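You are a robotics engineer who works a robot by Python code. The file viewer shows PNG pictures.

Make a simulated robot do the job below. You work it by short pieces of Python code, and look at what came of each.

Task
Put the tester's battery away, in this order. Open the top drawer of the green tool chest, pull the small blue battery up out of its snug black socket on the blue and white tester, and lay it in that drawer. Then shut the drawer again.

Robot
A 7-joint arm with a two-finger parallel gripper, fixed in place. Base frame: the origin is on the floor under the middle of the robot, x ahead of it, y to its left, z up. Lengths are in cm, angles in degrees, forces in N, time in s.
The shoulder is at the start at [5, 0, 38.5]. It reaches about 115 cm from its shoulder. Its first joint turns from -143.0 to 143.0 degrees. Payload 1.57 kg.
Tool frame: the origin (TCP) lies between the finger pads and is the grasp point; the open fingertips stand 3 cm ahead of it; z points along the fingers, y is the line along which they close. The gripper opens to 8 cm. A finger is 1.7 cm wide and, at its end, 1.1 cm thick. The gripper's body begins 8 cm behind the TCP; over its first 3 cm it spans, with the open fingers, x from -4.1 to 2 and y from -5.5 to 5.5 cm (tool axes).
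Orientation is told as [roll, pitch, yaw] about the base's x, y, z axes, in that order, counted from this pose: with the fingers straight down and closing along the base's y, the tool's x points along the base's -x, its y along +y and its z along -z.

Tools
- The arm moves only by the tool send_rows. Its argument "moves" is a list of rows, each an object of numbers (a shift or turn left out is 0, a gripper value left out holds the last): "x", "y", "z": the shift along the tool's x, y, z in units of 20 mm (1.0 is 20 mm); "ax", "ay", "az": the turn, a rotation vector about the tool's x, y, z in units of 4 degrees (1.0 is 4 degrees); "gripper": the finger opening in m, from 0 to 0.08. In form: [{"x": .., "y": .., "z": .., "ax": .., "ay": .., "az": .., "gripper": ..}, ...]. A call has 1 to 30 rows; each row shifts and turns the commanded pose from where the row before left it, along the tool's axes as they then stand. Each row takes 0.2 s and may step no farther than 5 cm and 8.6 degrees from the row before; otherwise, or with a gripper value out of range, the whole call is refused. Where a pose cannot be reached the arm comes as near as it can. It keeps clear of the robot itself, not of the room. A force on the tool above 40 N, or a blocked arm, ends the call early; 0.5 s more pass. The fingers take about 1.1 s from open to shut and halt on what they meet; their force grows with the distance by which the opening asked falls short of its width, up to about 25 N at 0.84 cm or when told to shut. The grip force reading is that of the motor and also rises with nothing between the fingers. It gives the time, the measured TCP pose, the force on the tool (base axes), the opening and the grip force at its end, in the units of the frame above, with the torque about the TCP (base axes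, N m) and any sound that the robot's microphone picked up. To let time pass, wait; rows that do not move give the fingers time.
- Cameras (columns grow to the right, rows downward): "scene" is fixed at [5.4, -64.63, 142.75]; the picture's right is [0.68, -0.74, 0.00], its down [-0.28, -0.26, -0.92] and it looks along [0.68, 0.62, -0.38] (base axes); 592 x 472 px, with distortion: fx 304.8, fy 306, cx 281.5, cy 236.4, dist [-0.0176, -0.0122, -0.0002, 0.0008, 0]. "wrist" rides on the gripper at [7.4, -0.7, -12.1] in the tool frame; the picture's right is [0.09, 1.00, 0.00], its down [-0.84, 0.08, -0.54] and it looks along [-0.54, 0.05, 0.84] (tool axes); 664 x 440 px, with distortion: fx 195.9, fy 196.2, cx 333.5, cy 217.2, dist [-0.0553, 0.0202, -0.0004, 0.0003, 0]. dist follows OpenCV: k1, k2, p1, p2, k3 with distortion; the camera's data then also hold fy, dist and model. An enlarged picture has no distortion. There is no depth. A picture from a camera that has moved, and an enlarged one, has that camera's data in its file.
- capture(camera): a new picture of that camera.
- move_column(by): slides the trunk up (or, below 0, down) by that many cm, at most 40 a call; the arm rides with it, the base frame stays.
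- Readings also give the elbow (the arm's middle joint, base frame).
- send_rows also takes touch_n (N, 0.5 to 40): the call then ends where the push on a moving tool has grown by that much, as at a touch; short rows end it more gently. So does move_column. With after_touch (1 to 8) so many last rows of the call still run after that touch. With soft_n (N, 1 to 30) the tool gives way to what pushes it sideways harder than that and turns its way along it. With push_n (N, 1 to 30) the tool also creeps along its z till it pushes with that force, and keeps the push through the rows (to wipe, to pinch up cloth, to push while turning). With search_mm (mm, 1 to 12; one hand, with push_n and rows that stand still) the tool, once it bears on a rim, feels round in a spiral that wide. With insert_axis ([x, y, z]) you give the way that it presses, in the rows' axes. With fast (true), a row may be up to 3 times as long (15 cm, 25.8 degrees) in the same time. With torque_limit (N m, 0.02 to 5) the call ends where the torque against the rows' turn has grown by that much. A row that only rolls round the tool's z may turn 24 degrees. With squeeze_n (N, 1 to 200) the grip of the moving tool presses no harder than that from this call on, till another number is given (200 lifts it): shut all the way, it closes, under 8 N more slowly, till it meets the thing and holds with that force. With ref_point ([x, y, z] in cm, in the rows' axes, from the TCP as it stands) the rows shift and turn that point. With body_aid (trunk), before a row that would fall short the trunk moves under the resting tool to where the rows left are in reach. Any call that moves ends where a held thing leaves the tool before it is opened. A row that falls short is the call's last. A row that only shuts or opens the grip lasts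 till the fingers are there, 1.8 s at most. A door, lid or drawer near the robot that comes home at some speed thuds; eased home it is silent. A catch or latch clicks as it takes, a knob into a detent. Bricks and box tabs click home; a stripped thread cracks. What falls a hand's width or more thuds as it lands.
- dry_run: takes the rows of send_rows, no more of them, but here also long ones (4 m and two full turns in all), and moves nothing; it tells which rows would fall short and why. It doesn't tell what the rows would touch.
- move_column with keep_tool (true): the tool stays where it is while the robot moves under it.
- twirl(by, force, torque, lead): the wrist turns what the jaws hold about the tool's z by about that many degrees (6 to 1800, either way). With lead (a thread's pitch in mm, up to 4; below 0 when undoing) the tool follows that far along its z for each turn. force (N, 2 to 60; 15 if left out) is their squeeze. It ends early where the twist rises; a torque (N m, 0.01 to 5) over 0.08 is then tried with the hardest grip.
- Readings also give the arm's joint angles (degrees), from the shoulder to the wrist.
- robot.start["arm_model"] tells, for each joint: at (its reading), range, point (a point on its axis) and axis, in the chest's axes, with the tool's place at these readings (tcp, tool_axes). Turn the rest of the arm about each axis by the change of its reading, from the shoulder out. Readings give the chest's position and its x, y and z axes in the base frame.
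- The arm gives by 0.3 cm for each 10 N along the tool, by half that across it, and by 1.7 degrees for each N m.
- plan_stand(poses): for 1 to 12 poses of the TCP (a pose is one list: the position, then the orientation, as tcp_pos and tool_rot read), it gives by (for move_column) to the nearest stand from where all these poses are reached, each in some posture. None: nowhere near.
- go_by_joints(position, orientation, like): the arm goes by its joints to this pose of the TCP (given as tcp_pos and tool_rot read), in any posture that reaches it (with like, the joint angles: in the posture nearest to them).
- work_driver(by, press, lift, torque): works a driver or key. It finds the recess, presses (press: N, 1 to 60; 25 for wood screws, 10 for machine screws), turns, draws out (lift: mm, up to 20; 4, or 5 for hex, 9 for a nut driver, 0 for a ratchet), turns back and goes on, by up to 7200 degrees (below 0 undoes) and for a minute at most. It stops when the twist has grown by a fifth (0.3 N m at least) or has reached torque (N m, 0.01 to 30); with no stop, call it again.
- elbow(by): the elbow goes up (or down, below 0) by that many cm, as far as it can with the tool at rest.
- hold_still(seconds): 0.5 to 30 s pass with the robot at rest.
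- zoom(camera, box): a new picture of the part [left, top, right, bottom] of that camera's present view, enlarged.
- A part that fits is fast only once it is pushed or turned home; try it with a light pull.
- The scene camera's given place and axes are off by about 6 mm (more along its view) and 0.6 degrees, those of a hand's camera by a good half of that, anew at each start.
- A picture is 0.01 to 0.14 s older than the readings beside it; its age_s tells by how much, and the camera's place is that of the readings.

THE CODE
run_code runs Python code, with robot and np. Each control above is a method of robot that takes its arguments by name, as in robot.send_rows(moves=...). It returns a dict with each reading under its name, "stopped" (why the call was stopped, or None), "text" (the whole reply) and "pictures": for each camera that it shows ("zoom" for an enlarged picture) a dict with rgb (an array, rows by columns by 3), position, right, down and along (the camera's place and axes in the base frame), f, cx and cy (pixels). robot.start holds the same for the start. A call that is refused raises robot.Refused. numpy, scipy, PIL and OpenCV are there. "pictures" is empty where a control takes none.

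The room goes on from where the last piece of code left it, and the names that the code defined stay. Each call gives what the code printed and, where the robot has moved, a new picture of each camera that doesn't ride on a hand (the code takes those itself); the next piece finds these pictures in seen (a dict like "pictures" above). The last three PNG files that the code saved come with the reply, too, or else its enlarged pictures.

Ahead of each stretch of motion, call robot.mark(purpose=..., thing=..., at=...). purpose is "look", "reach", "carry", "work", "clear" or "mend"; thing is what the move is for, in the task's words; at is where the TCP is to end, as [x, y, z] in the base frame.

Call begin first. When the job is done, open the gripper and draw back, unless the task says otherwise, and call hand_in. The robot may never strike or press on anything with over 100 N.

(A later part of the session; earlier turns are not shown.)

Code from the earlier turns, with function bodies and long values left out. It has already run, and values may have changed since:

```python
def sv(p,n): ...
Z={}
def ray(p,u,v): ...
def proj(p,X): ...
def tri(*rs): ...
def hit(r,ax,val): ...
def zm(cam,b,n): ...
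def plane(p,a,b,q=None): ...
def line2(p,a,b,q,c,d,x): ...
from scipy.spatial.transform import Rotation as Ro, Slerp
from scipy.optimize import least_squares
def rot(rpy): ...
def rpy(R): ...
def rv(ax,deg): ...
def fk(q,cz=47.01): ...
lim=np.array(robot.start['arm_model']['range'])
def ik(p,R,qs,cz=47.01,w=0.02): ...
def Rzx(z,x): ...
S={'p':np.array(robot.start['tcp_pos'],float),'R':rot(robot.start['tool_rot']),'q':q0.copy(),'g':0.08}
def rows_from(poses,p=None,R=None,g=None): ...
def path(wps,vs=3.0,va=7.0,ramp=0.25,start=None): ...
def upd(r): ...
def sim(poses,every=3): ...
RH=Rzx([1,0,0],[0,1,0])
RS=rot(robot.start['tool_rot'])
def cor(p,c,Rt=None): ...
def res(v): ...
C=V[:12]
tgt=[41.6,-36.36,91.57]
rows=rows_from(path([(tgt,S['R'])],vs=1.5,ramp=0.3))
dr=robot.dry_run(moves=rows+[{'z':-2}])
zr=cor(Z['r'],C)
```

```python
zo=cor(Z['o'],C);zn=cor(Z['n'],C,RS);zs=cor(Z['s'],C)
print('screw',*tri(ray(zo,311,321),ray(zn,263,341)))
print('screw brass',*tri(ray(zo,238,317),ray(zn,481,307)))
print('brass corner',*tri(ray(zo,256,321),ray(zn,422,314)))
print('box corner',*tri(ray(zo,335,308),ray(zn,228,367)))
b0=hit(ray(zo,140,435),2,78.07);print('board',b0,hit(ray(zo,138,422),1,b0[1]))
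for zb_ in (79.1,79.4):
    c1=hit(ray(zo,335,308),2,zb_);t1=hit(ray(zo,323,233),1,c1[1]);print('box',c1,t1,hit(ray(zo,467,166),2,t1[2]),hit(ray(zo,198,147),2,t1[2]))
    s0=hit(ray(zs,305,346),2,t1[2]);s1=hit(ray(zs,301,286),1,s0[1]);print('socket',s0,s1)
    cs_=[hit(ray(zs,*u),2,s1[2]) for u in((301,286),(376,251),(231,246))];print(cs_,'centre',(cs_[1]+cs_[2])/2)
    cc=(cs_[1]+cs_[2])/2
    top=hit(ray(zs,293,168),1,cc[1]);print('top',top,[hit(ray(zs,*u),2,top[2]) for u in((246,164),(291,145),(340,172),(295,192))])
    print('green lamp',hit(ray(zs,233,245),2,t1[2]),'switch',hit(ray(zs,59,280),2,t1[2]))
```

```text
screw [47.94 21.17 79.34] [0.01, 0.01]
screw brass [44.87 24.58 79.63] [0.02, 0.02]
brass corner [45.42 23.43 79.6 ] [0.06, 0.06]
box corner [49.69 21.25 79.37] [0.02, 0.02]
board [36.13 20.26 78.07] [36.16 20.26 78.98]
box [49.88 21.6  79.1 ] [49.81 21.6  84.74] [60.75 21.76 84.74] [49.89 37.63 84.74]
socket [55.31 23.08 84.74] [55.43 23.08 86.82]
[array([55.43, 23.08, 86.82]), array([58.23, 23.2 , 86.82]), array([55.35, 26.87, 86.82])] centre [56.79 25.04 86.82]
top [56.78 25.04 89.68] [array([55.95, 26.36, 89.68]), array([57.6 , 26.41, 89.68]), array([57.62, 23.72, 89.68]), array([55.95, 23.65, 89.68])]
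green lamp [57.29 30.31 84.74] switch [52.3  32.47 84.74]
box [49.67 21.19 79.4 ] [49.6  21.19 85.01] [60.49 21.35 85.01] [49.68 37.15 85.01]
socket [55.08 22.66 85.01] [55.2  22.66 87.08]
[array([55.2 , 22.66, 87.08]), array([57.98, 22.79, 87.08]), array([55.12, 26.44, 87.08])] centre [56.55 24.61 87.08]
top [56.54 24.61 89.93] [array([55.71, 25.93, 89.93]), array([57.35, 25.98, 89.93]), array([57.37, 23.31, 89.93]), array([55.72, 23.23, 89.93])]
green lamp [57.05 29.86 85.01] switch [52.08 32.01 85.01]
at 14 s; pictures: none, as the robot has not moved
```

```python
RB=rot([0,-45,0]);tipB=np.array([56.75,24.7,87.9]);pB=tipB-3*RB[:,2];pre=pB-6*RB[:,2]
def RL(az,th=45):
    h_=np.array([np.cos(np.radians(az)),np.sin(np.radians(az)),0]);return Rzx(h_*np.cos(np.radians(th))+[0,0,-np.sin(np.radians(th))],[0,0,1])
sl=Slerp([0,1],Ro.from_matrix([RH,RB]))
P2=path([([37.0,-35.6,91.7],RH),([35,-28,94.5],sl(.1).as_matrix()),([38.5,0,99],sl(.6).as_matrix()),([46,21,97.5],sl(.95).as_matrix()),(pre,RB)],vs=3.8,ramp=.2)
print(len(P2));S['q']=np.array(S['r']['joint angles']);print(fk(S['q'])[0],rpy(fk(S['q'])[1]))
sim(P2,2)
print(robot.dry_run(moves=rows_from(P2))['text'])
base=P2[3::4]+[P2[-1],(pB,RB),(pB+[0,0,7],RB)]
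for az in (-90,-70,-50,-30,30,60,90):
    Rl=RL(az);pl=np.array([61,-40,86.1])-3*Rl[:,2]
    seq=base+[(np.array([54,-30,102]),Rl),(pl+[-1,0,7],Rl),(pl,Rl)]
    print(az,len(seq),robot.dry_run(moves=rows_from(seq))['text'])
```

```text
24
[ 41.4  -36.41  91.74] [ 90.2   -0.13 -90.37]
0 [ 41.1 -36.3  91.5] tip [ 44.1 -36.3  91.5] cam [ 29.  -28.9  90.8] [40. -4. 31. 22. 14. 14. 17.] 0.0
2 [ 38.  -36.   91.6] tip [ 41.  -36.   91.6] cam [ 25.9 -28.6  90.9] [45. -4. 32. 23. 13. 15. 18.] 0.0
4 [ 35.1 -31.3  93.3] tip [ 38.1 -31.2  93.2] cam [ 22.7 -24.5  92.4] [48. -6. 31. 23. 11. 17. 19.] 0.0
6 [ 35.1 -24.3  95.6] tip [ 38.1 -24.   95.3] cam [ 22.3 -18.3  94.6] [45. -8. 27. 24. 11. 17. 20.] 0.0
8 [ 35.7 -17.1  97.3] tip [ 38.6 -16.7  96.7] cam [ 22.4 -12.3  96.2] [ 37. -10.  21.  24.  11.  18.  20.] 0.0
10 [36.7 -9.8 98.3] tip [39.5 -9.3 97.3] cam [23.  -6.4 97.5] [ 27. -11.  14.  23.  13.  20.  20.] 0.0
12 [38.  -2.5 98.8] tip [40.7 -2.  97.6] cam [24.  -0.3 98.7] [ 16. -10.   6.  22.  16.  21.  19.] 0.0
14 [39.4  4.8 99.4] tip [42.   5.2 97.8] cam [25.3  6.  99.9] [ 8. -9. -2. 19. 19. 24. 20.] 0.0
16 [41.3 12.  99.5] tip [43.7 12.3 97.8] cam [ 27.2  12.4 100.9] [ 4. -6. -7. 16. 21. 27. 22.] 0.0
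18 [44.3 18.7 98.5] tip [46.5 18.9 96.6] cam [ 30.3  18.4 100.9] [  2.  -3. -11.  11.  21.  31.  23.] 0.0
20 [48.  22.9 96.1] tip [50.2 22.9 94. ] cam [34.2 22.3 99.1] [  1.   0. -13.   8.  19.  32.  24.] 0.0
22 [50.1 24.5 94.5] tip [52.2 24.5 92.4] cam [36.3 23.8 97.8] [  1.   1. -14.   8.  19.  32.  24.] 0.0
23 [50.4 24.7 94.3] tip [52.5 24.7 92.1] cam [36.6 24.  97.6] [  1.   2. -14.   7.  19.  32.  24.] 0.0
would fall short: row 16 (row 16: the arm would meet the robot's body; short by 2.4 cm and 3.0 degrees; another posture of the arm reaches the last pose; with body_aid the robot looks for a place from which the rows are in reach)
-90 12 would fall short: row 4, 10, 11, 12 (row 4: the arm would meet the robot's body; short by 2.4 cm and 4.0 degrees; the last pose is in reach with the trunk moved by 10.0 cm; with body_aid the robot looks for a place from which the rows are in reach)
-70 12 would fall short: row 4, 10, 11, 12 (row 4: the arm would meet the robot's body; short by 2.4 cm and 4.0 degrees; another posture of the arm reaches the last pose; with body_aid the robot looks for a place from which the rows are in reach)
-50 12 would fall short: row 4, 10, 11, 12 (row 4: the arm would meet the robot's body; short by 2.4 cm and 4.0 degrees; another posture of the arm reaches the last pose; with body_aid the robot looks for a place from which the rows are in reach)
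-30 12 would fall short: row 4, 10, 11, 12 (row 4: the arm would meet the robot's body; short by 2.4 cm and 4.0 degrees; another posture of the arm reaches the last pose; with body_aid the robot looks for a place from which the rows are in reach)
30 12 would fall short: row 4, 10, 11, 12 (row 4: the arm would meet the robot's body; short by 2.4 cm and 4.0 degrees; no clear posture reaches the last pose from here; it does with the tool turned by [15.0, -26.0, 0.0] degrees about the base axes; with body_aid the robot looks for a place from which the rows are in reach)
60 12 would fall short: row 4, 10, 11, 12 (row 4: the arm would meet the robot's body; short by 2.4 cm and 4.0 degrees; no clear posture reaches the last pose from here; with body_aid the robot looks for a place from which the rows are in reach)
90 12 would fall short: row 4, 10, 11, 12 (row 4: the arm would meet the robot's body; short by 2.4 cm and 4.0 degrees; no clear posture reaches the last pose from here; with body_aid the robot looks for a place from which the rows are in reach)
at 14 s; pictures: scene
```

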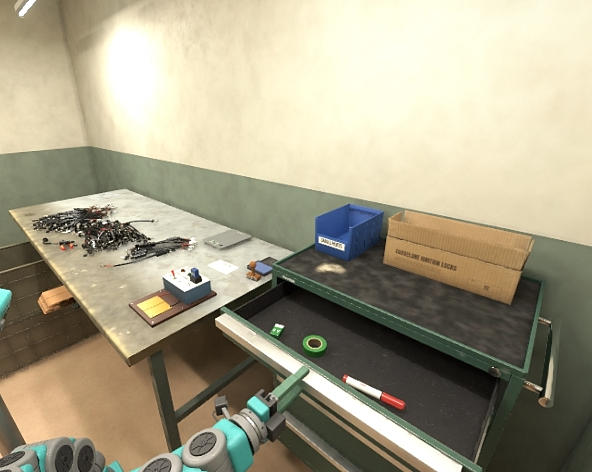

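```python
M=lambda t:sl(t).as_matrix()
P2=path([([37.3,-35.8,92.0],RH),([36.5,-31,97],M(.08)),([42,-19,101.5],M(.3)),([47,2,101],M(.65)),([48,20,97.5],M(.95)),(pre,RB)],vs=3.8,ramp=.2)
print(len(P2));sim(P2,1)
print(robot.dry_run(moves=rows_from(P2+[(pB,RB),(pB+[0,0,3],RB),(pB+[0,0,6],RB)]))['text'])
for az in (-90,-70,-50,-30,-15,0,15,30):
    Rl=RL(az);pl=np.array([61,-40,86.1])-3*Rl[:,2]
    for s7 in (150,-150):
        q,er=ik(pl,Rl,np.array([35,3,0,10,0,28,s7.__float__()]));print(az,q.round(0),round(er,2))
```

```text
24
0 [ 41.1 -36.3  91.5] tip [ 44.1 -36.3  91.5] cam [ 29.  -28.9  90.8] [40. -4. 31. 22. 14. 14. 17.] 0.0
1 [ 39.9 -36.3  91.5] tip [ 42.9 -36.3  91.5] cam [ 27.8 -28.9  90.8] [42. -4. 32. 23. 14. 14. 18.] 0.0
2 [ 38.  -36.   91.7] tip [ 41.  -36.   91.7] cam [ 25.9 -28.6  91. ] [45. -4. 32. 23. 13. 15. 18.] 0.0
3 [ 36.3 -34.7  93.3] tip [ 39.3 -34.6  93.2] cam [ 24.1 -27.5  92.5] [45. -5. 31. 22. 13. 17. 19.] 0.0
4 [ 36.2 -32.3  95.8] tip [ 39.2 -32.2  95.7] cam [ 23.8 -25.4  94.9] [43. -6. 28. 22. 13. 17. 21.] 0.0
5 [ 37.  -29.5  98.2] tip [ 40.  -29.3  98. ] cam [ 24.4 -23.   97.2] [39. -6. 25. 21. 14. 18. 22.] 0.0
6 [ 38.3 -26.4  99.9] tip [ 41.3 -26.1  99.6] cam [ 25.4 -20.5  98.9] [35. -6. 22. 20. 15. 19. 23.] 0.0
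7 [ 39.9 -23.2 100.9] tip [ 42.9 -22.8 100.5] cam [ 26.8 -17.8  99.8] [31. -6. 20. 20. 15. 19. 22.] 0.0
8 [ 41.6 -19.8 101.4] tip [ 44.5 -19.4 100.8] cam [ 28.3 -15.1 100.4] [27. -6. 17. 20. 15. 19. 22.] 0.0
9 [ 43.1 -16.4 101.6] tip [ 46.  -16.  100.9] cam [ 29.6 -12.3 100.7] [24. -6. 14. 19. 15. 20. 21.] 0.0
10 [ 44.4 -12.9 101.7] tip [ 47.2 -12.4 100.8] cam [ 30.7  -9.3 100.9] [20. -6. 11. 19. 15. 20. 21.] 0.0
11 [ 45.5  -9.3 101.6] tip [ 48.2  -8.8 100.6] cam [ 31.6  -6.3 101.1] [17. -6.  9. 19. 15. 21. 21.] 0.0
12 [ 46.2  -5.6 101.5] tip [ 48.9  -5.1 100.3] cam [ 32.2  -3.1 101.2] [14. -6.  6. 18. 15. 21. 21.] 0.0
13 [ 46.7  -1.8 101.2] tip [49.4 -1.4 99.9] cam [ 32.7   0.1 101.3] [10. -5.  3. 17. 15. 22. 21.] 0.0
14 [ 47.    1.9 101. ] tip [49.6  2.3 99.5] cam [ 32.9   3.3 101.4] [ 8. -5.  0. 17. 16. 23. 21.] 0.0
15 [ 47.    5.7 100.7] tip [49.5  6.1 99.1] cam [ 32.9   6.6 101.6] [ 5. -4. -2. 16. 16. 25. 22.] 0.0
16 [ 46.9   9.4 100.4] tip [49.4  9.8 98.7] cam [ 32.8   9.9 101.7] [ 3. -4. -5. 14. 16. 26. 22.] 0.0
17 [46.9 13.1 99.8] tip [49.3 13.4 98. ] cam [ 32.8  13.3 101.6] [ 1. -3. -7. 13. 16. 28. 23.] 0.0
18 [47.2 16.8 98.9] tip [49.5 16.9 96.9] cam [ 33.2  16.5 101.2] [-1. -2. -9. 11. 15. 30. 23.] 0.0
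19 [48.  19.9 97.5] tip [50.2 20.  95.5] cam [ 34.1  19.4 100.4] [ -2.  -0. -11.   9.  15.  32.  23.] 0.0
20 [48.9 22.1 96.2] tip [51.1 22.2 94.1] cam [35.1 21.5 99.2] [ -3.   1. -12.   9.  15.  32.  24.] 0.0
21 [49.7 23.6 95.1] tip [51.9 23.6 93. ] cam [35.9 22.9 98.3] [ -3.   1. -13.   8.  14.  32.  24.] 0.0
22 [50.2 24.4 94.5] tip [52.3 24.4 92.4] cam [36.4 23.7 97.8] [ -3.   2. -13.   8.  14.  32.  25.] 0.0
23 [50.4 24.7 94.3] tip [52.5 24.7 92.1] cam [36.6 24.  97.6] [ -4.   2. -13.   8.  14.  32.  25.] 0.0
every row is in reach
-90 [141. -22. -28.  16. 118.  34. 172.] 16.14
-90 [  20.   17.   -3.   -4.  -46.   38. -137.] 3.19
-70 [141. -18. -27.  13. 122.  33. 172.] 8.8
-70 [  27.   14.   -4.   -1.  -29.   35. -147.] 0.0
-50 [141. -12. -25.   8. 119.  31. 172.] 3.12
-50 [  35.    9.   -3.    6.   -8.   28. -163.] 0.0
-30 [ 54.   8.  -6.   7.  21.  27. 172.] 0.21
-30 [ -93.  -13.   19.    5. -137.   33. -172.] 0.0
-15 [ 36.  10.   4.   5.  12.  30. 156.] 0.0
-15 [-102.  -21.   15.   14. -140.   39. -172.] 2.75
0 [ 46.  15.   3.  -2.  31.  36. 148.] 0.0
0 [ -99.  -23.   15.   16. -129.   39. -172.] 7.41
15 [ 51.  17.   3.  -4.  44.  38. 139.] 2.43
15 [-100.  -24.   13.   17. -119.   39. -172.] 12.48
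30 [ 54.  18.   3.  -3.  53.  39. 129.] 5.52
30 [-101.  -24.   11.   17. -110.   39. -172.] 18.02
at 14 s; pictures: scene
```

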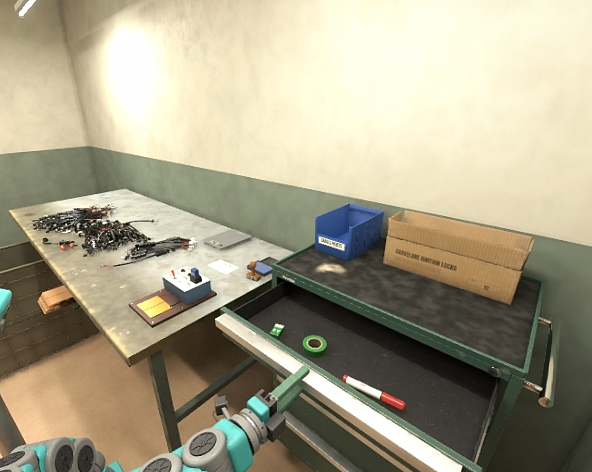

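```python
TH=50
RB=rot([0,-TH,0]);tipB=np.array([56.75,24.7,87.95]);pB=tipB-3*RB[:,2];pre=pB-5.5*RB[:,2]
sl=Slerp([0,1],Ro.from_matrix([RH,RB]))
P2=path([([37.3,-35.8,92.0],RH),([36.5,-31,97],M(.08)),([42,-19,101],M(.3)),([47,2,100.3],M(.65)),([48,20,96.6],M(.95)),(pre,RB)],vs=3.8,ramp=.2)
print(robot.dry_run(moves=rows_from(P2+[(pB,RB),(pB+[0,0,3],RB),(pB+[0,0,6],RB)]))['text'])
base=P2[3::3]+[P2[-1],(pB,RB),(pB+[0,0,7],RB)]
for az in (-25,-20,-15,-10):
  for tip in ([64,-38,86.1],[64,-19,86.1]):
    Rl=RL(az,TH);pl=np.array(tip)-3*Rl[:,2]
    Rm=rv([0,0,1],az/2)@RL(0,45)@rv([0,0,1],-90)
    seq=base+[(np.array([54,-5,102]),Rm),(pl+[-5,2,12],Rl),(pl,Rl)]
    print(az,tip,robot.dry_run(moves=rows_from(seq))['text'],ik(pl,Rl,np.array([35,3,0,10,0,28,150.]))[0].round(0))
```

```text
every row is in reach
-25 [64, -38, 86.1] would fall short: row 12, 13 (row 12: joint 1, 6 at its end (1 is at the shoulder); short by 28.0 cm and 91.0 degrees; another posture of the arm reaches the last pose; with body_aid the robot looks for a place from which the rows are in reach) [ 32.  14.   2.  -2.   4.  36. 172.]
-25 [64, -19, 86.1] would fall short: row 12, 13 (row 12: joint 1, 6 at its end (1 is at the shoulder); short by 10.0 cm and 83.0 degrees; another posture of the arm reaches the last pose; with body_aid the robot looks for a place from which the rows are in reach) [125.  -9. -21.   5. 113.  34. 172.]
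-20 [64, -38, 86.1] would fall short: row 12, 13 (row 12: joint 1, 6 at its end (1 is at the shoulder); short by 29.7 cm and 96.0 degrees; the last pose is in reach with the trunk moved by 5.0 cm; with body_aid the robot looks for a place from which the rows are in reach) [ 37.  16.   1.  -5.  11.  37. 169.]
-20 [64, -19, 86.1] would fall short: row 12, 13 (row 12: joint 1, 6 at its end (1 is at the shoulder); short by 10.0 cm and 81.0 degrees; another posture of the arm reaches the last pose; with body_aid the robot looks for a place from which the rows are in reach) [118.  -5. -22.   4. 106.  33. 172.]
-15 [64, -38, 86.1] would fall short: row 12, 13 (row 12: joint 1, 6 at its end (1 is at the shoulder); short by 29.8 cm and 93.0 degrees; the last pose is in reach with the trunk moved by 5.0 cm; with body_aid the robot looks for a place from which the rows are in reach) [ 38.  16.   1.  -5.  16.  38. 165.]
-15 [64, -19, 86.1] would fall short: row 12, 13 (row 12: joint 1, 6 at its end (1 is at the shoulder); short by 11.3 cm and 88.0 degrees; another posture of the arm reaches the last pose; with body_aid the robot looks for a place from which the rows are in reach) [ 54.   5. -13.   8.  40.  30. 172.]
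-10 [64, -38, 86.1] would fall short: row 12, 13 (row 12: joint 1, 6 at its end (1 is at the shoulder); short by 30.8 cm and 94.0 degrees; the last pose is in reach with the trunk moved by 5.0 cm; with body_aid the robot looks for a place from which the rows are in reach) [ 40.  16.   2.  -5.  20.  38. 161.]
-10 [64, -19, 86.1] would fall short: row 12, 13 (row 12: joint 1, 6 at its end (1 is at the shoulder); short by 11.8 cm and 91.0 degrees; another posture of the arm reaches the last pose; with body_aid the robot looks for a place from which the rows are in reach) [ 25.   6.  -1.   9.  11.  29. 170.]
at 14 s; pictures: scene
```

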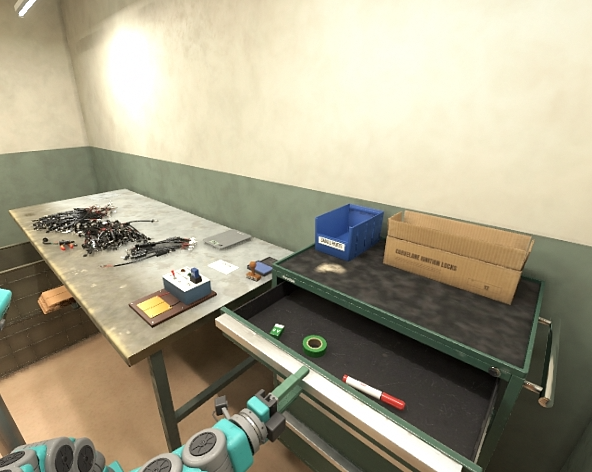

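```python
def carry(start,tip,az,TH):
    Rl=RL(az,TH);pl=np.array(tip)-3*Rl[:,2]
    def Rr(az_,th,roll): return RL(az_,th)@rv([0,0,1],roll)
    return path([([54,17,99.5],Rr(3,38,-145)),([55,-3,101.5],Rr(3,38,-65)),(pl+[-2.5,2,10.5],Rr(az,TH-6,-8)),(pl+[0,0,3],Rl)],vs=3.5,va=8,ramp=.18,start=start),pl,Rl
for az in (-5,0,5):
  for tip in ([63,-20,86.2],):
    P3,pl,Rl=carry((pB+[0,0,5],RB),tip,az,TH)
    seq=P2[3::3]+[P2[-1],(pB,RB),(pB+[0,0,5],RB)]+P3[2::2]+[P3[-1],(pl,Rl)]
    print(az,tip,len(P3),len(seq),robot.dry_run(moves=rows_from(seq))['text'],ik(pl,Rl,np.array([20,3,0,10,0,28,150.]))[0].round(0))
```

```text
-5 [63, -20, 86.2] 30 26 would fall short: row 21 (row 21: joint 6 at its end (1 is at the shoulder); short by 0.4 cm and 1.0 degrees; another posture of the arm reaches the last pose; with body_aid the robot looks for a place from which the rows are in reach) [ 20.   6.   3.   9.   6.  29. 164.]
0 [63, -20, 86.2] 30 26 would fall short: row 21, 22 (row 21: joint 6 at its end (1 is at the shoulder); short by 1.4 cm and 5.0 degrees; another posture of the arm reaches the last pose; with body_aid the robot looks for a place from which the rows are in reach) [ 20.   6.   4.   9.   8.  30. 158.]
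5 [63, -20, 86.2] 29 26 would fall short: row 20, 21, 22 (row 20: joint 6 at its end (1 is at the shoulder); short by 0.4 cm and 2.0 degrees; another posture of the arm reaches the last pose; with body_aid the robot looks for a place from which the rows are in reach) [ 19.   7.   5.   8.  10.  31. 153.]
at 14 s; pictures: scene
```

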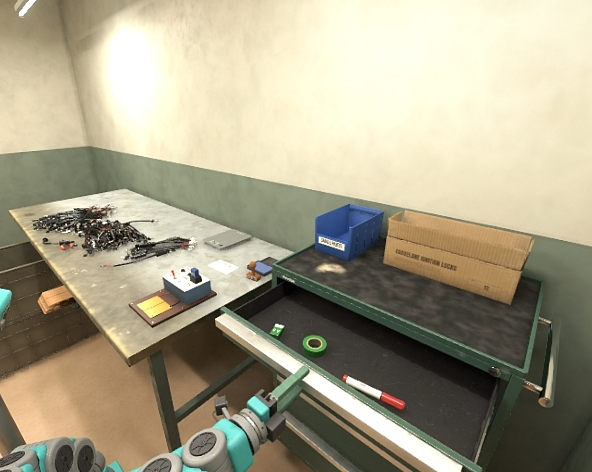

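```python
TH=48
RB=rot([0,-TH,0]);pB=tipB-3*RB[:,2];pre=pB-5.5*RB[:,2]
sl=Slerp([0,1],Ro.from_matrix([RH,RB]))
P2=path([([37.3,-35.8,92.0],RH),([36.5,-31,97],M(.08)),([42,-19,101],M(.3)),([47,2,100.3],M(.65)),([48,20,96.8],M(.95)),(pre,RB)],vs=3.8,ramp=.2)
def Rr(az_,th,roll): return RL(az_,th)@rv([0,0,1],roll)
def carry(start,tip,az,TH):
    Rl=RL(az,TH);pl=np.array(tip)-3*Rl[:,2]
    return path([([53.5,17,99],Rr(2,36,-148)),([53,-3,100.5],Rr(-2,33,-70)),(pl+[-3.5,2,10],Rr(az,38,-10)),(pl+[0,0,3],Rl)],vs=3.5,va=8.2,ramp=.16,start=start),pl,Rl
P3,pl,Rl=carry((pB+[0,0,5],RB),[63,-20,86.2],-5,TH)
t=robot.dry_run(moves=rows_from(P2[3::3]+[P2[-1],(pB,RB),(pB+[0,0,5],RB)]+P3[2::2]+[P3[-1],(pl,Rl)]))['text'];t2=robot.dry_run(moves=rows_from(P2))['text'];print(len(P3),t,t2)
if 'every row' in t and 'every row' in t2:
    robot.mark(purpose='clear',thing='top drawer handle',at=list(map(float,S['p'])))
    upd(robot.send_rows(moves=[{'gripper':0.047}]))
    robot.mark(purpose='reach',thing='small blue battery',at=list(map(float,pB)))
    upd(robot.send_rows(moves=rows_from(P2)))
    sv(robot.capture(camera='wrist')['pictures']['wrist'],'w3.png');zm('wrist',[250,90,410,210],'u');zm('scene',[160,245,220,295],'v')
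```

```text
28 every row is in reach every row is in reach
time_s: 15.1
tcp_pos: [41.57, -36.31, 91.68]
tool_rot: [90.2, 0.1, -89.8]
force: [-0.3, -0.5, 0.0]
mean force: [1.14, 0.51, -1.02]
moment: [-0.03, -0.02, -0.01]
gripper_width: 4.69
grasp_force: 0.0
joint angles: [39.4, -3.8, 31.0, 22.3, 14.6, 13.9, 17.6]
elbow: [-3.36, -22.77, 86.92]
joints allow a turn about the tool's z of: [180.0, -200.0]
trunk travel left (down, up): [-10.5, 10.5]
chest position: [-0.01, -0.01, 46.94]
chest axes: [[1.0, 0.0, 0.0006], [0.0, 1.0, 0.0006], [-0.0006, -0.0006, 1.0]]
time_s: 23.2
tcp_pos: [50.26, 24.64, 93.45]
tool_rot: [0.0, -48.0, -0.2]
force: [-0.6, 0.2, -0.2]
moment: [-0.03, 0.01, -0.02]
gripper_width: 4.69
grasp_force: 0.1
joint angles: [80.6, -15.3, -15.9, 13.1, 100.8, 37.1, -7.2]
elbow: [16.31, 27.48, 92.15]
joints allow a turn about the tool's z of: [180.0, 0.0]
trunk travel left (down, up): [-10.5, 10.5]
chest position: [-0.08, 0.14, 47.07]
chest axes: [[1.0, 0.0, -0.0004], [0.0, 1.0, -0.0029], [0.0004, 0.0029, 1.0]]
at 23 s; pictures: scene, w3.png, zu.png, zv.png
```

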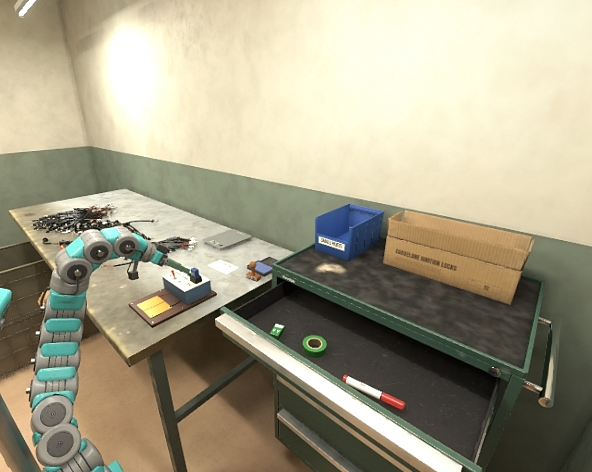

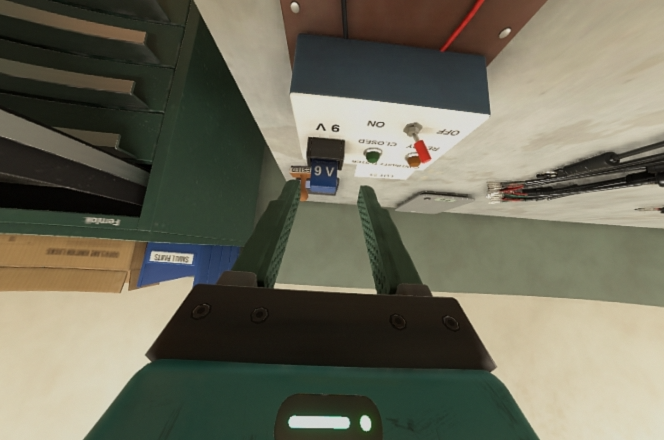

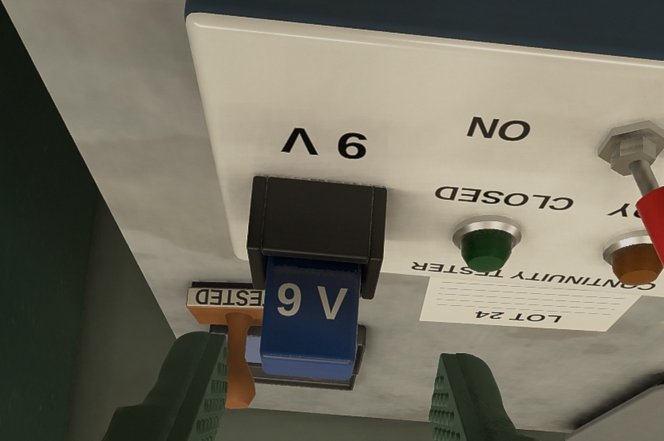

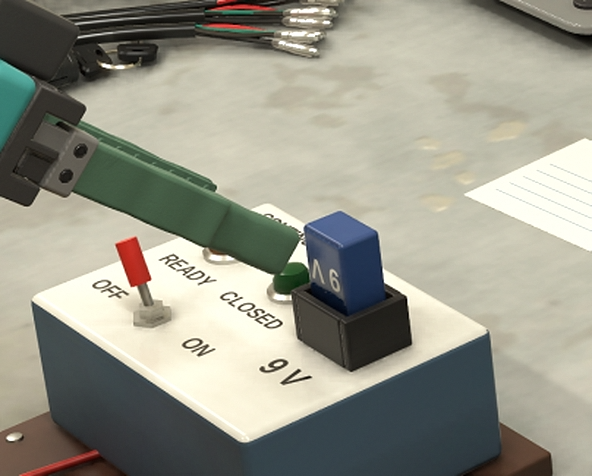

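```python
R3=S['R'].copy();p3=S['p'].copy()
zu=cor(Z['u'],C,R3);zv=cor(Z['v'],C)
for nm,a_,b_ in [('sock bottom front -y',(349,371),(253,176)),('sock top front -y',(346,322),(247,249)),('sock top front +y',(292,291),(382,259)),('sock top back +y',None,(373,298)),('box top corner',(245,441),(187,13)),('bat top front -y',(341,247),(260,353)),('bat top front +y',(303,224),(355,360)),('bat top back -y',(379,232),(264,374)),('bat top back +y',(340,209),(351,381))]:
    if a_:print(nm,*tri(ray(zv,*a_),ray(zu,*b_)))
for s_ in (1,-1):
  for sx in (1,-1):
    X=p3+R3@[sx*.8,s_*2.44,3];print(s_,sx,X,proj(zv,X),proj(zu,X))
print(proj(zv,p3+R3@[.8,-3.5,3]),proj(zv,p3+R3@[-.8,-3.5,3]))
```

```text
sock bottom front -y [54.72 22.24 85.3 ] [0.08, 0.08]
sock top front -y [54.87 22.25 87.37] [0.07, 0.07]
sock top front +y [54.88 25.96 87.3 ] [0.06, 0.06]
box top corner [49.6  21.23 85.  ] [0.13, 0.13]
bat top front -y [55.39 22.82 90.14] [0.09, 0.09]
bat top front +y [55.42 25.45 90.12] [0.11, 0.11]
bat top back -y [57.06 22.82 90.17] [0.03, 0.03]
bat top back +y [57.05 25.44 90.2 ] [0.05, 0.05]
1 1 [51.96 27.07 90.85] [196.28 228.72] [436.48 354.15]
1 -1 [53.03 27.07 92.04] [217.87 190.77] [425.74 415.65]
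-1 1 [51.95 22.19 90.85] [266.58 271.53] [221.6 336. ]
-1 -1 [53.02 22.19 92.04] [288.6  232.37] [221.82 399.39]
[282.39 281.16] [304.51 241.72]
at 23 s; pictures: none, as the robot has not moved
```

```python
tipB=np.array([56.33,24.08,88.22]);pB=tipB-3*RB[:,2]
robot.mark(purpose='reach',thing='small blue battery',at=list(map(float,pB)))
P=path([(pB,RB)],vs=1.3)
t=robot.dry_run(moves=rows_from(P+[(pB+[0,0,2.5],RB),(pB+[0,0,5],RB)]))['text'];print(t,pB)
if 'every row' in t:
    upd(robot.send_rows(moves=rows_from(P)))
    zm('wrist',[250,120,410,240],'u2');zm('scene',[170,255,220,295],'v2')
```

```text
every row is in reach [54.1  24.08 90.23]
time_s: 24.6
tcp_pos: [54.26, 24.28, 90.1]
tool_rot: [-0.5, -47.7, 0.6]
force: [-0.2, -0.2, 0.2]
moment: [-0.01, 0.01, 0.02]
gripper_width: 4.69
grasp_force: 0.1
joint angles: [80.7, -16.3, -19.8, 13.8, 107.7, 36.2, -9.2]
elbow: [19.53, 27.82, 89.67]
joints allow a turn about the tool's z of: [180.0, 0.0]
trunk travel left (down, up): [-10.5, 10.5]
chest position: [-0.07, 0.15, 47.04]
chest axes: [[1.0, 0.0, -0.0006], [0.0, 1.0, -0.0029], [0.0006, 0.0029, 1.0]]
at 25 s; pictures: scene, zu2.png, zv2.png
```

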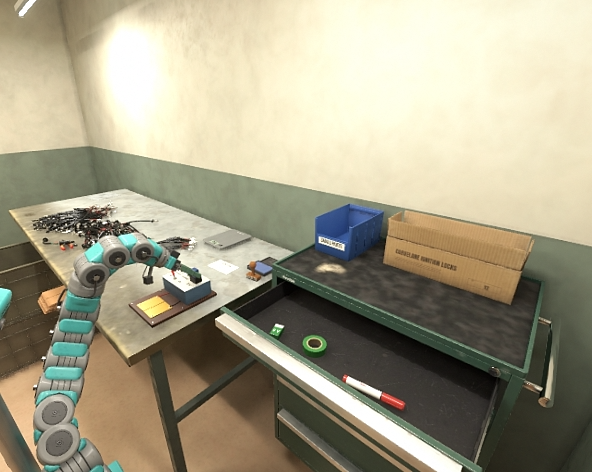

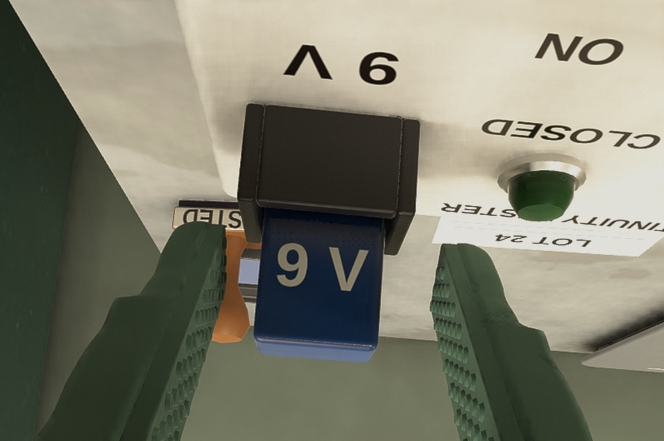

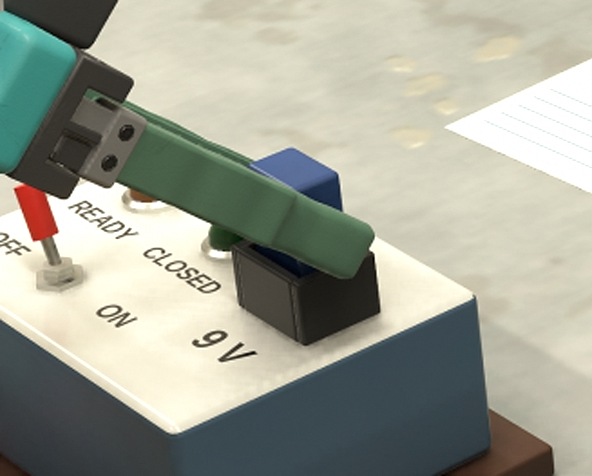

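```python
rows=rows_from([(S['p']+[-.12,-.22,.08],RB)],g=[0.0])+[{'gripper':0.0},{},{},{}]
upd(robot.send_rows(moves=rows))
zm('wrist',[250,120,410,240],'u3');zm('scene',[170,255,220,295],'v3')
```

```text
time_s: 25.8
tcp_pos: [54.05, 23.97, 90.15]
tool_rot: [0.0, -48.2, -0.3]
force: [0.5, -0.5, 0.3]
mean force: [-0.17, -0.08, 0.02]
moment: [0.0, -0.03, 0.0]
gripper_width: 2.56
grasp_force: 25.4
joint angles: [82.9, -17.1, -19.4, 14.6, 109.3, 36.8, -10.3]
elbow: [20.18, 28.36, 89.19]
joints allow a turn about the tool's z of: [180.0, -10.0]
trunk travel left (down, up): [-10.5, 10.5]
chest position: [-0.07, 0.15, 47.03]
chest axes: [[1.0, 0.0, -0.0007], [0.0, 1.0, -0.003], [0.0007, 0.003, 1.0]]
at 26 s; pictures: scene, zu3.png, zv3.png
```

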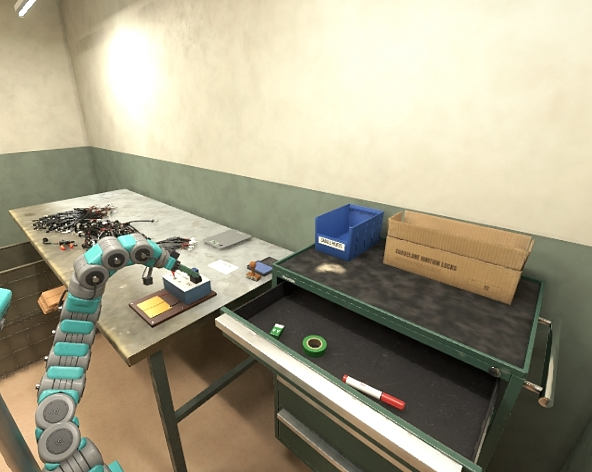

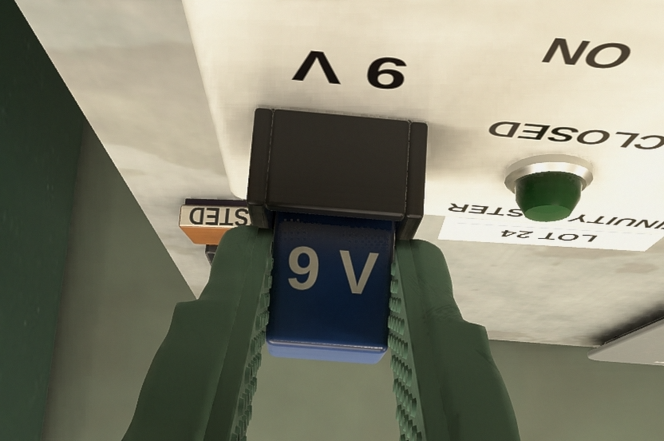

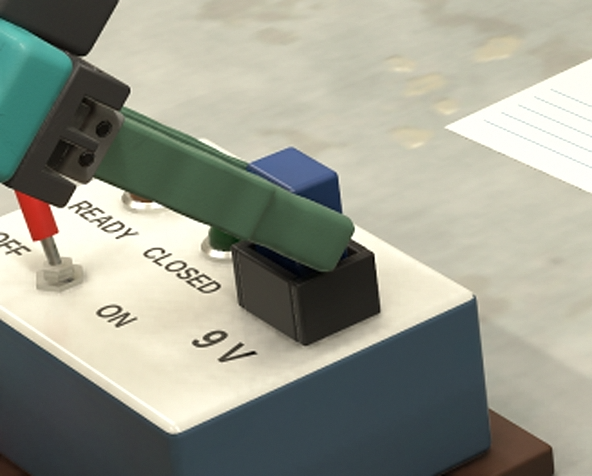

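```python
pG=S['p'].copy();RG=S['R'].copy()
robot.mark(purpose='work',thing='small blue battery',at=list(map(float,pG+[0,0,5])))
upd(robot.move_column(by=5,touch_n=35))
zm('wrist',[250,120,410,240],'u4');zm('scene',[160,245,225,300],'v4')
```

```text
time_s: 29.4
tcp_pos: [54.18, 23.96, 95.13]
tool_rot: [0.0, -48.2, -0.3]
force: [-0.3, 0.3, 0.6]
moment: [0.01, 0.0, 0.03]
gripper_width: 2.56
grasp_force: 25.2
joint angles: [82.6, -17.0, -19.5, 14.6, 109.1, 36.7, -10.4]
elbow: [19.91, 28.21, 94.36]
trunk travel left (down, up): [-15.5, 5.5]
chest position: [0.1, 0.11, 51.99]
chest axes: [[1.0, 0.0, -0.0007], [0.0, 1.0, -0.0029], [0.0007, 0.0029, 1.0]]
at 29 s; pictures: scene, zu4.png, zv4.png
```

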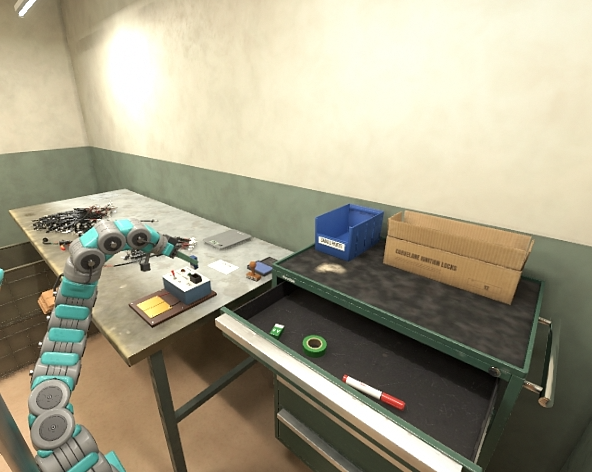

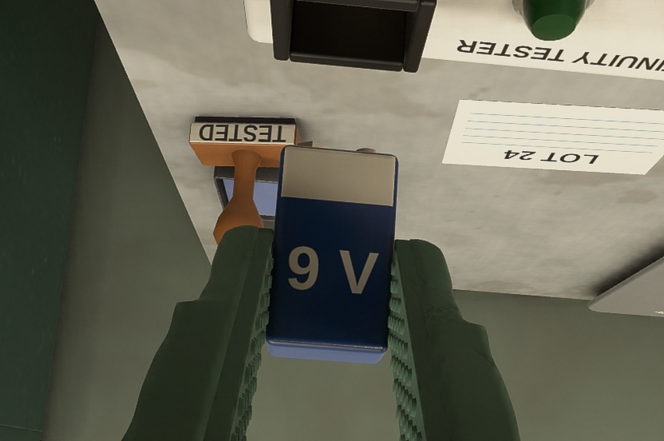

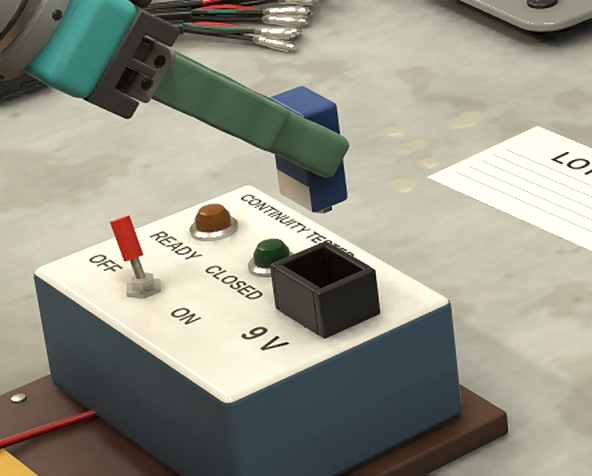

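```python
def sim(poses,every=3):
    q=S['q'].copy();cz=S['r']['chest position'][2]
    for k,(p,R) in enumerate(poses):
        q,er=ik(p,R,q,cz)
        if k%every==0 or er>.05 or k==len(poses)-1:print(k,p.round(1),'tip',(p+3*R[:,2]).round(1),'cam',(p+R@[7.4,-.7,-12.1]).round(1),q.round(0),round(er,2))
def carry(tip,az,TH):
    Rl=RL(az,TH);pl=np.array(tip)-3*Rl[:,2]
    return path([([55,15,98],Rr(2,41,-148)),([57,-4,99.5],Rr(0,38,-70)),(pl+[-2,1.5,9],Rr(az,43,-10)),(pl+[0,0,2.5],Rl)],vs=3.5,va=8.2,ramp=.16),pl,Rl
for az in (10,5,-5,0):
    P3,pl,Rl=carry([63,-20,86.2],az,48.2)
    print(az,len(P3),robot.dry_run(moves=rows_from(P3+[(pl,Rl)]))['text'])
sim(P3,2)
```

```text
10 27 every row is in reach
5 27 every row is in reach
-5 28 every row is in reach
0 28 every row is in reach
0 [54.2 23.7 95.2] tip [56.4 23.7 93.2] cam [40.2 23.2 97.8] [ 83. -17. -20.  15. 109.  37. -10.] 0.0
2 [54.4 21.5 96. ] tip [56.6 21.6 94. ] cam [40.4 21.8 98.5] [ 84. -16. -19.  15. 109.  37.  -5.] 0.0
4 [54.8 17.4 97.4] tip [57.  17.4 95.4] cam [ 40.9  19.3 100. ] [ 87. -15. -18.  15. 109.  37.   5.] 0.0
6 [55.2 13.1 98.4] tip [57.5 13.2 96.4] cam [ 41.9  16.7 101.6] [ 90. -15. -18.  15. 109.  37.  16.] 0.0
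8 [55.7  9.2 98.7] tip [58.   9.3 96.8] cam [ 43.1  14.5 102.8] [ 92. -14. -18.  16. 110.  37.  28.] 0.0
10 [56.2  5.6 98.8] tip [58.5  5.7 96.9] cam [ 44.6  12.  104. ] [ 94. -13. -19.  16. 111.  37.  40.] 0.0
12 [56.6  2.  98.8] tip [58.9  2.1 96.9] cam [ 46.2   9.2 105.4] [ 96. -13. -19.  16. 112.  37.  52.] 0.0
14 [56.9 -1.7 99.1] tip [59.2 -1.7 97.2] cam [ 47.8   5.6 107.2] [100. -12. -20.  16. 113.  37.  65.] 0.0
16 [ 57.1  -5.9 100. ] tip [59.4 -5.9 98.1] cam [ 49.3   1.1 109.6] [105. -11. -19.  14. 114.  37.  80.] 0.0
18 [ 57.2 -10.3 101. ] tip [ 59.5 -10.4  99.1] cam [ 50.8  -4.3 112.2] [112.  -9. -18.  12. 116.  37.  98.] 0.0
20 [ 57.6 -14.4 101.1] tip [ 59.8 -14.5  99.1] cam [ 52.4  -9.9 113.5] [120.  -7. -18.   9. 120.  37. 115.] 0.0
22 [ 58.5 -17.7  99. ] tip [ 60.7 -17.7  97. ] cam [ 54.3 -14.9 112.3] [124.  -7. -20.   8. 123.  36. 130.] 0.0
24 [ 60.  -19.4  94.1] tip [ 62.1 -19.4  92. ] cam [ 56.9 -18.1 107.9] [122.  -7. -23.   9. 124.  36. 137.] 0.0
26 [ 60.9 -19.9  91.3] tip [ 62.9 -19.9  89.1] cam [ 58.3 -19.2 105.2] [121.  -8. -25.   9. 124.  36. 140.] 0.0
27 [ 61.  -20.   90.9] tip [ 63.  -20.   88.7] cam [ 58.5 -19.3 104.9] [121.  -8. -25.   9. 124.  36. 140.] 0.0
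at 29 s; pictures: scene
```

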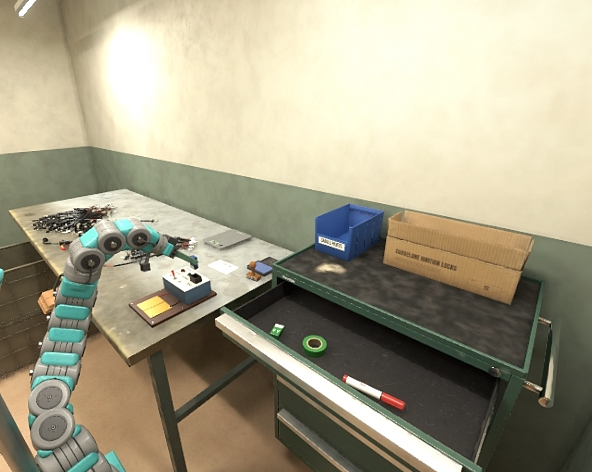

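```python
def boxd(P,lo,hi): return np.linalg.norm(np.maximum(0,np.maximum(np.array(lo)-P,P-np.array(hi))),axis=1).min()
def clear(poses,every=2):
    q=S['q'].copy();cz=S['r']['chest position'][2]
    for k,(p,R) in enumerate(poses):
        q,er=ik(p,R,q,cz);P=fk(q,cz)[2][:-1];P=np.r_[P,(P[1:]+P[:-1])/2,[p-12*R[:,2],p-16*R[:,2]]]
        if k%every==0 or k==len(poses)-1:print(k,p.round(1),q.round(0),round(er,2),'bench',round(boxd(P,[24,12,73],[110,200,78.2]),1),'drawer front',round(boxd(P,[42.2,-69,84],[47,-5.5,93.3]),1))
Rl=RL(0,48.2);pl=np.array([63,-20,86.2])-3*Rl[:,2]
P3=path([([55,14,98.3],Rr(1,42,-140)),([56.8,-3,100.3],Rr(0,39,-72)),(pl+[-2,2.5,8],Rr(0,44,-14)),(pl+[0,0,2.5],Rl)],vs=3.5,va=8.2,ramp=.18)
print(len(P3));clear(P3)
RP=RL(0,25)
tail=[(pl,Rl),(pl+[-4,-1,7],RL(0,44)),(np.array([45,-26,100.]),RL(0,34)),(np.array([37,-31,96.]),RL(0,27)),(np.array([37.5,-32,92.8]),RP),(np.array([50,-32,92.8]),RP),(np.array([62.5,-32,92.8]),RP)]
print(robot.dry_run(moves=rows_from(P3))['text'])
print(robot.dry_run(moves=rows_from(P3[1::2]+[P3[-1]]+tail))['text'])
clear(P3[-1:]+tail,1)
```

```text
27
0 [54.2 23.7 95.2] [ 83. -17. -20.  15. 109.  37. -10.] 0.0 bench 11.1 drawer front 30.9
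2 [54.3 22.  95.8] [ 84. -17. -19.  15. 109.  37.  -5.] 0.0 bench 11.2 drawer front 29.5
4 [54.6 18.6 97. ] [ 87. -16. -18.  15. 108.  37.   5.] 0.0 bench 10.9 drawer front 26.7
6 [55.  14.4 98.2] [ 91. -15. -18.  15. 108.  38.  18.] 0.0 bench 10.7 drawer front 23.6
8 [55.4 10.4 99. ] [ 94. -14. -17.  15. 109.  38.  30.] 0.0 bench 10.5 drawer front 20.8
10 [55.9  6.5 99.4] [ 97. -13. -18.  15. 110.  38.  43.] 0.0 bench 10.1 drawer front 18.2
12 [56.4  2.5 99.7] [ 99. -13. -18.  15. 111.  37.  56.] 0.0 bench 9.7 drawer front 16.2
14 [ 56.7  -1.7 100.1] [103. -12. -18.  15. 113.  37.  69.] 0.0 bench 9.6 drawer front 14.9
16 [ 56.9  -6.1 100.7] [108. -10. -18.  13. 114.  37.  85.] 0.0 bench 9.8 drawer front 15.1
18 [ 57.1 -10.5 100.9] [115.  -9. -18.  11. 117.  37. 102.] 0.0 bench 10.8 drawer front 15.6
20 [ 57.8 -14.5  99.6] [120.  -8. -19.  10. 120.  37. 117.] 0.0 bench 11.9 drawer front 14.6
22 [ 59.2 -17.8  95.9] [120.  -7. -22.  10. 122.  36. 130.] 0.0 bench 11.7 drawer front 11.6
24 [ 60.5 -19.5  92.2] [121.  -8. -24.   9. 124.  36. 138.] 0.0 bench 11.3 drawer front 9.4
26 [ 61.  -20.   90.9] [121.  -8. -25.   9. 124.  36. 140.] 0.0 bench 11.2 drawer front 8.9
every row is in reach
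every row is in reach
0 [ 61.  -20.   90.9] [125.  -9. -25.  10. 129.  37. 139.] 0.0 bench 10.0 drawer front 8.9
1 [ 61.  -20.   88.4] [119. -10. -27.  12. 128.  37. 135.] 0.0 bench 8.4 drawer front 7.3
2 [ 57.  -21.   95.4] [125.  -8. -22.  11. 126.  38. 136.] 0.0 bench 11.0 drawer front 10.6
3 [ 45. -26. 100.] [117.  -6. -17.  16. 108.  39. 119.] 0.0 bench 14.3 drawer front 15.2
4 [ 37. -31.  96.] [114.  -5. -14.  21.  98.  39. 100.] 0.0 bench 15.9 drawer front 17.9
5 [ 37.5 -32.   92.8] [111.  -5. -16.  23. 100.  38.  93.] 0.0 bench 15.3 drawer front 16.2
6 [ 50.  -32.   92.8] [ 99.  -4. -21.  20. 111.  33. 105.] 0.0 bench 15.4 drawer front 5.5
7 [ 62.5 -32.   92.8] [ 96.   0. -24.  13. 112.  27. 120.] 0.0 bench 18.5 drawer front 6.3
at 29 s; pictures: scene
```

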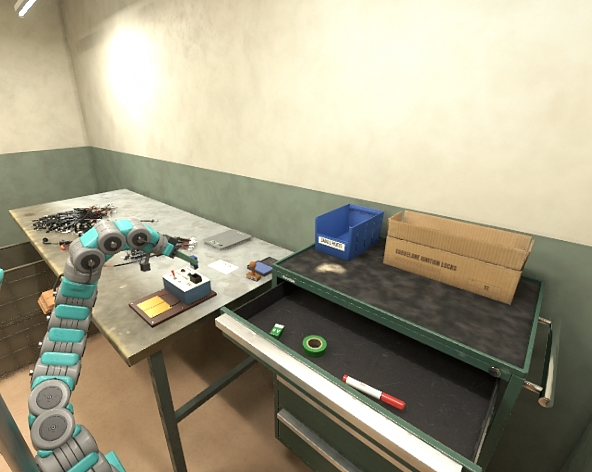

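```python
zl=cor(Z['l'],C);bc=hit(ray(zl,52,400),2,78.1);print('bench corner',bc,hit(ray(zl,592,104),2,78.1),hit(ray(zl,66,452),1,bc[1]))
cz=S['r']['chest position'][2]
def fam(p,R,qs):
    out=[]
    for j1 in range(140,-21,-10):
        def f(x):
            pp,RR,_=fk(np.r_[j1,x],cz);return np.r_[pp-p,30*Ro.from_matrix(RR@R.T).as_rotvec()]
        s=least_squares(f,np.clip(qs[1:],lim[1:,0]+.01,lim[1:,1]-.01),bounds=(lim[1:,0],lim[1:,1]));q=np.r_[j1,s.x]
        if np.linalg.norm(s.fun)<.1:
            qs=q;P=fk(q,cz)[2][:-1];el=P[8];P=np.r_[P,(P[1:]+P[:-1])/2]
            print('  ',q.round(0),'elbow',el.round(0),'bench',round(boxd(P,[bc[0],bc[1],74],[110,200,78.2]),1))
for p,R in (P3[8],P3[14],(pl,Rl)):
    print(p);fam(p,R,ik(p,R,np.array([110,-12,-20,14,115,37,70.]),cz)[0])
```

```text
bench corner [25.23 12.68 78.1 ] [57.89 12.85 78.1 ] [25.27 12.68 74.74]
[55.42 10.42 98.97]
   [140.   0.  -7. -14. 142.  27.  79.] elbow [ 16.   1. 106.] bench 24.1
   [130.   1. -10. -13. 130.  28.  82.] elbow [ 17.  -1. 106.] bench 24.6
   [120.   2. -12. -13. 119.  29.  85.] elbow [ 18.  -2. 105.] bench 25.1
   [110.   3. -15. -13. 108.  31.  87.] elbow [ 20.  -3. 104.] bench 25.6
   [100.   4. -16. -13.  97.  32.  90.] elbow [ 21.  -4. 104.] bench 26.0
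   [ 90.   6. -18. -13.  87.  34.  92.] elbow [ 22.  -5. 103.] bench 26.2
   [ 80.   8. -19. -13.  76.  36.  93.] elbow [ 24.  -5. 102.] bench 25.9
   [ 70.  10. -19. -14.  67.  38.  95.] elbow [ 26.  -5. 101.] bench 25.3
   [ 30.  -3. -15.  12.  45.  27.  50.] elbow [ 15.  11. 104.] bench 23.1
   [ 20.  -1. -13.  13.  34.  27.  54.] elbow [ 15.  10. 105.] bench 23.5
   [ 10.  -1. -10.  13.  22.  26.  58.] elbow [ 14.   8. 106.] bench 23.7
   [ 0. -0. -7. 14. 10. 26. 62.] elbow [ 14.   7. 106.] bench 23.7
   [-10.   0.  -3.  14.  -2.  25.  66.] elbow [ 15.   5. 106.] bench 23.6
   [-20.   0.   0.  14. -14.  26.  71.] elbow [ 15.   4. 107.] bench 23.6
[ 56.73  -1.69 100.14]
   [100. -11. -18.  14. 110.  37.  70.] elbow [ 25.  11. 100.] bench 11.4
   [ 90.  -9. -18.  14. 101.  34.  72.] elbow [ 23.  11. 101.] bench 14.2
   [ 80.  -7. -18.  13.  91.  32.  74.] elbow [ 21.  10. 102.] bench 16.6
   [ 70.  -5. -17.  13.  80.  31.  76.] elbow [ 20.   9. 103.] bench 18.6
   [ 60.  -4. -16.  13.  70.  29.  79.] elbow [ 19.   8. 104.] bench 20.3
   [ 50.  -3. -14.  13.  59.  28.  82.] elbow [ 17.   7. 105.] bench 21.7
   [ 40.  -2. -11.  13.  47.  27.  85.] elbow [ 17.   5. 105.] bench 22.8
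   [30. -1. -8. 14. 35. 26. 88.] elbow [ 16.   4. 106.] bench 23.4
   [20. -0. -5. 14. 23. 25. 92.] elbow [ 15.   2. 106.] bench 23.7
   [10. -0. -2. 14. 11. 25. 97.] elbow [ 15.   0. 107.] bench 23.8
   [  0.  -0.   1.  14.  -1.  25. 102.] elbow [ 15.  -1. 107.] bench 23.9
   [-10.  -0.   5.  14. -14.  25. 106.] elbow [ 15.  -3. 107.] bench 24.0
   [-20.  -1.   8.  14. -26.  25. 111.] elbow [ 15.  -5. 106.] bench 24.4
[ 61.   -20.    88.44]
   [120. -10. -27.  12. 129.  37. 135.] elbow [32. -3. 95.] bench 9.3
   [110.  -7. -27.  11. 116.  34. 137.] elbow [30. -4. 97.] bench 12.6
   [100.  -4. -25.  11. 104.  33. 138.] elbow [29. -4. 98.] bench 15.1
   [ 90.  -2. -24.  11.  92.  31. 139.] elbow [28. -5. 99.] bench 17.1
   [ 80.   0. -21.  12.  81.  30. 140.] elbow [ 27.  -5. 100.] bench 18.7
   [ 70.   1. -18.  13.  69.  29. 141.] elbow [ 26.  -6. 101.] bench 20.0
   [ 60.   3. -14.  13.  58.  27. 142.] elbow [ 25.  -6. 102.] bench 21.0
   [ 50.   3. -10.  14.  46.  26. 144.] elbow [ 24.  -7. 103.] bench 21.9
   [ 40.   4.  -5.  14.  34.  25. 147.] elbow [ 23.  -8. 103.] bench 22.2
   [ 30.   4.  -0.  14.  21.  24. 151.] elbow [ 23. -10. 103.] bench 22.1
   [ 20.   4.   5.  14.   8.  24. 155.] elbow [ 22. -11. 103.] bench 22.0
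   [ 10.   4.   9.  14.  -5.  24. 159.] elbow [ 22. -12. 103.] bench 21.9
   [  0.   3.  14.  13. -17.  25. 163.] elbow [ 21. -14. 102.] bench 21.9
   [-10.   2.  18.  12. -29.  25. 166.] elbow [ 21. -15. 101.] bench 22.4
   [-20.   1.  21.  11. -41.  26. 169.] elbow [ 22. -16. 100.] bench 23.2
at 29 s; pictures: none, as the robot has not moved
```

```python
robot.mark(purpose='carry',thing='small blue battery',at=list(map(float,pl)))
upd(robot.send_rows(moves=rows_from(P3)))
clear([(S['p'],S['R']),(pl,Rl)],1)
w5=robot.capture(camera='wrist')['pictures']['wrist'];sv(w5,'w5.png');zm('wrist',[250,110,410,230],'u5');zm('scene',[245,280,345,360],'v5')
```

```text
time_s: 35.8
tcp_pos: [61.06, -19.88, 91.08]
tool_rot: [-0.1, 41.9, -179.6]
force: [0.5, 0.2, 0.0]
moment: [0.02, -0.02, 0.0]
gripper_width: 2.56
grasp_force: 25.4
joint angles: [98.5, -1.4, -22.9, 8.2, 96.6, 32.2, 144.1]
elbow: [27.09, -6.46, 99.97]
joints allow a turn about the tool's z of: [30.0, -310.0]
trunk travel left (down, up): [-15.5, 5.5]
chest position: [-0.0, 0.03, 51.92]
chest axes: [[1.0, 0.0, -0.0012], [0.0, 1.0, -0.0003], [0.0012, 0.0003, 1.0]]
0 [ 61.1 -19.9  91.1] [ 99.  -1. -23.   8.  97.  32. 145.] 0.0 bench 17.2 drawer front 9.0
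1 [ 61.  -20.   88.4] [ 95.  -3. -24.  11.  98.  32. 139.] 0.0 bench 15.2 drawer front 7.3
at 36 s; pictures: scene, w5.png, zu5.png, zv5.png
```

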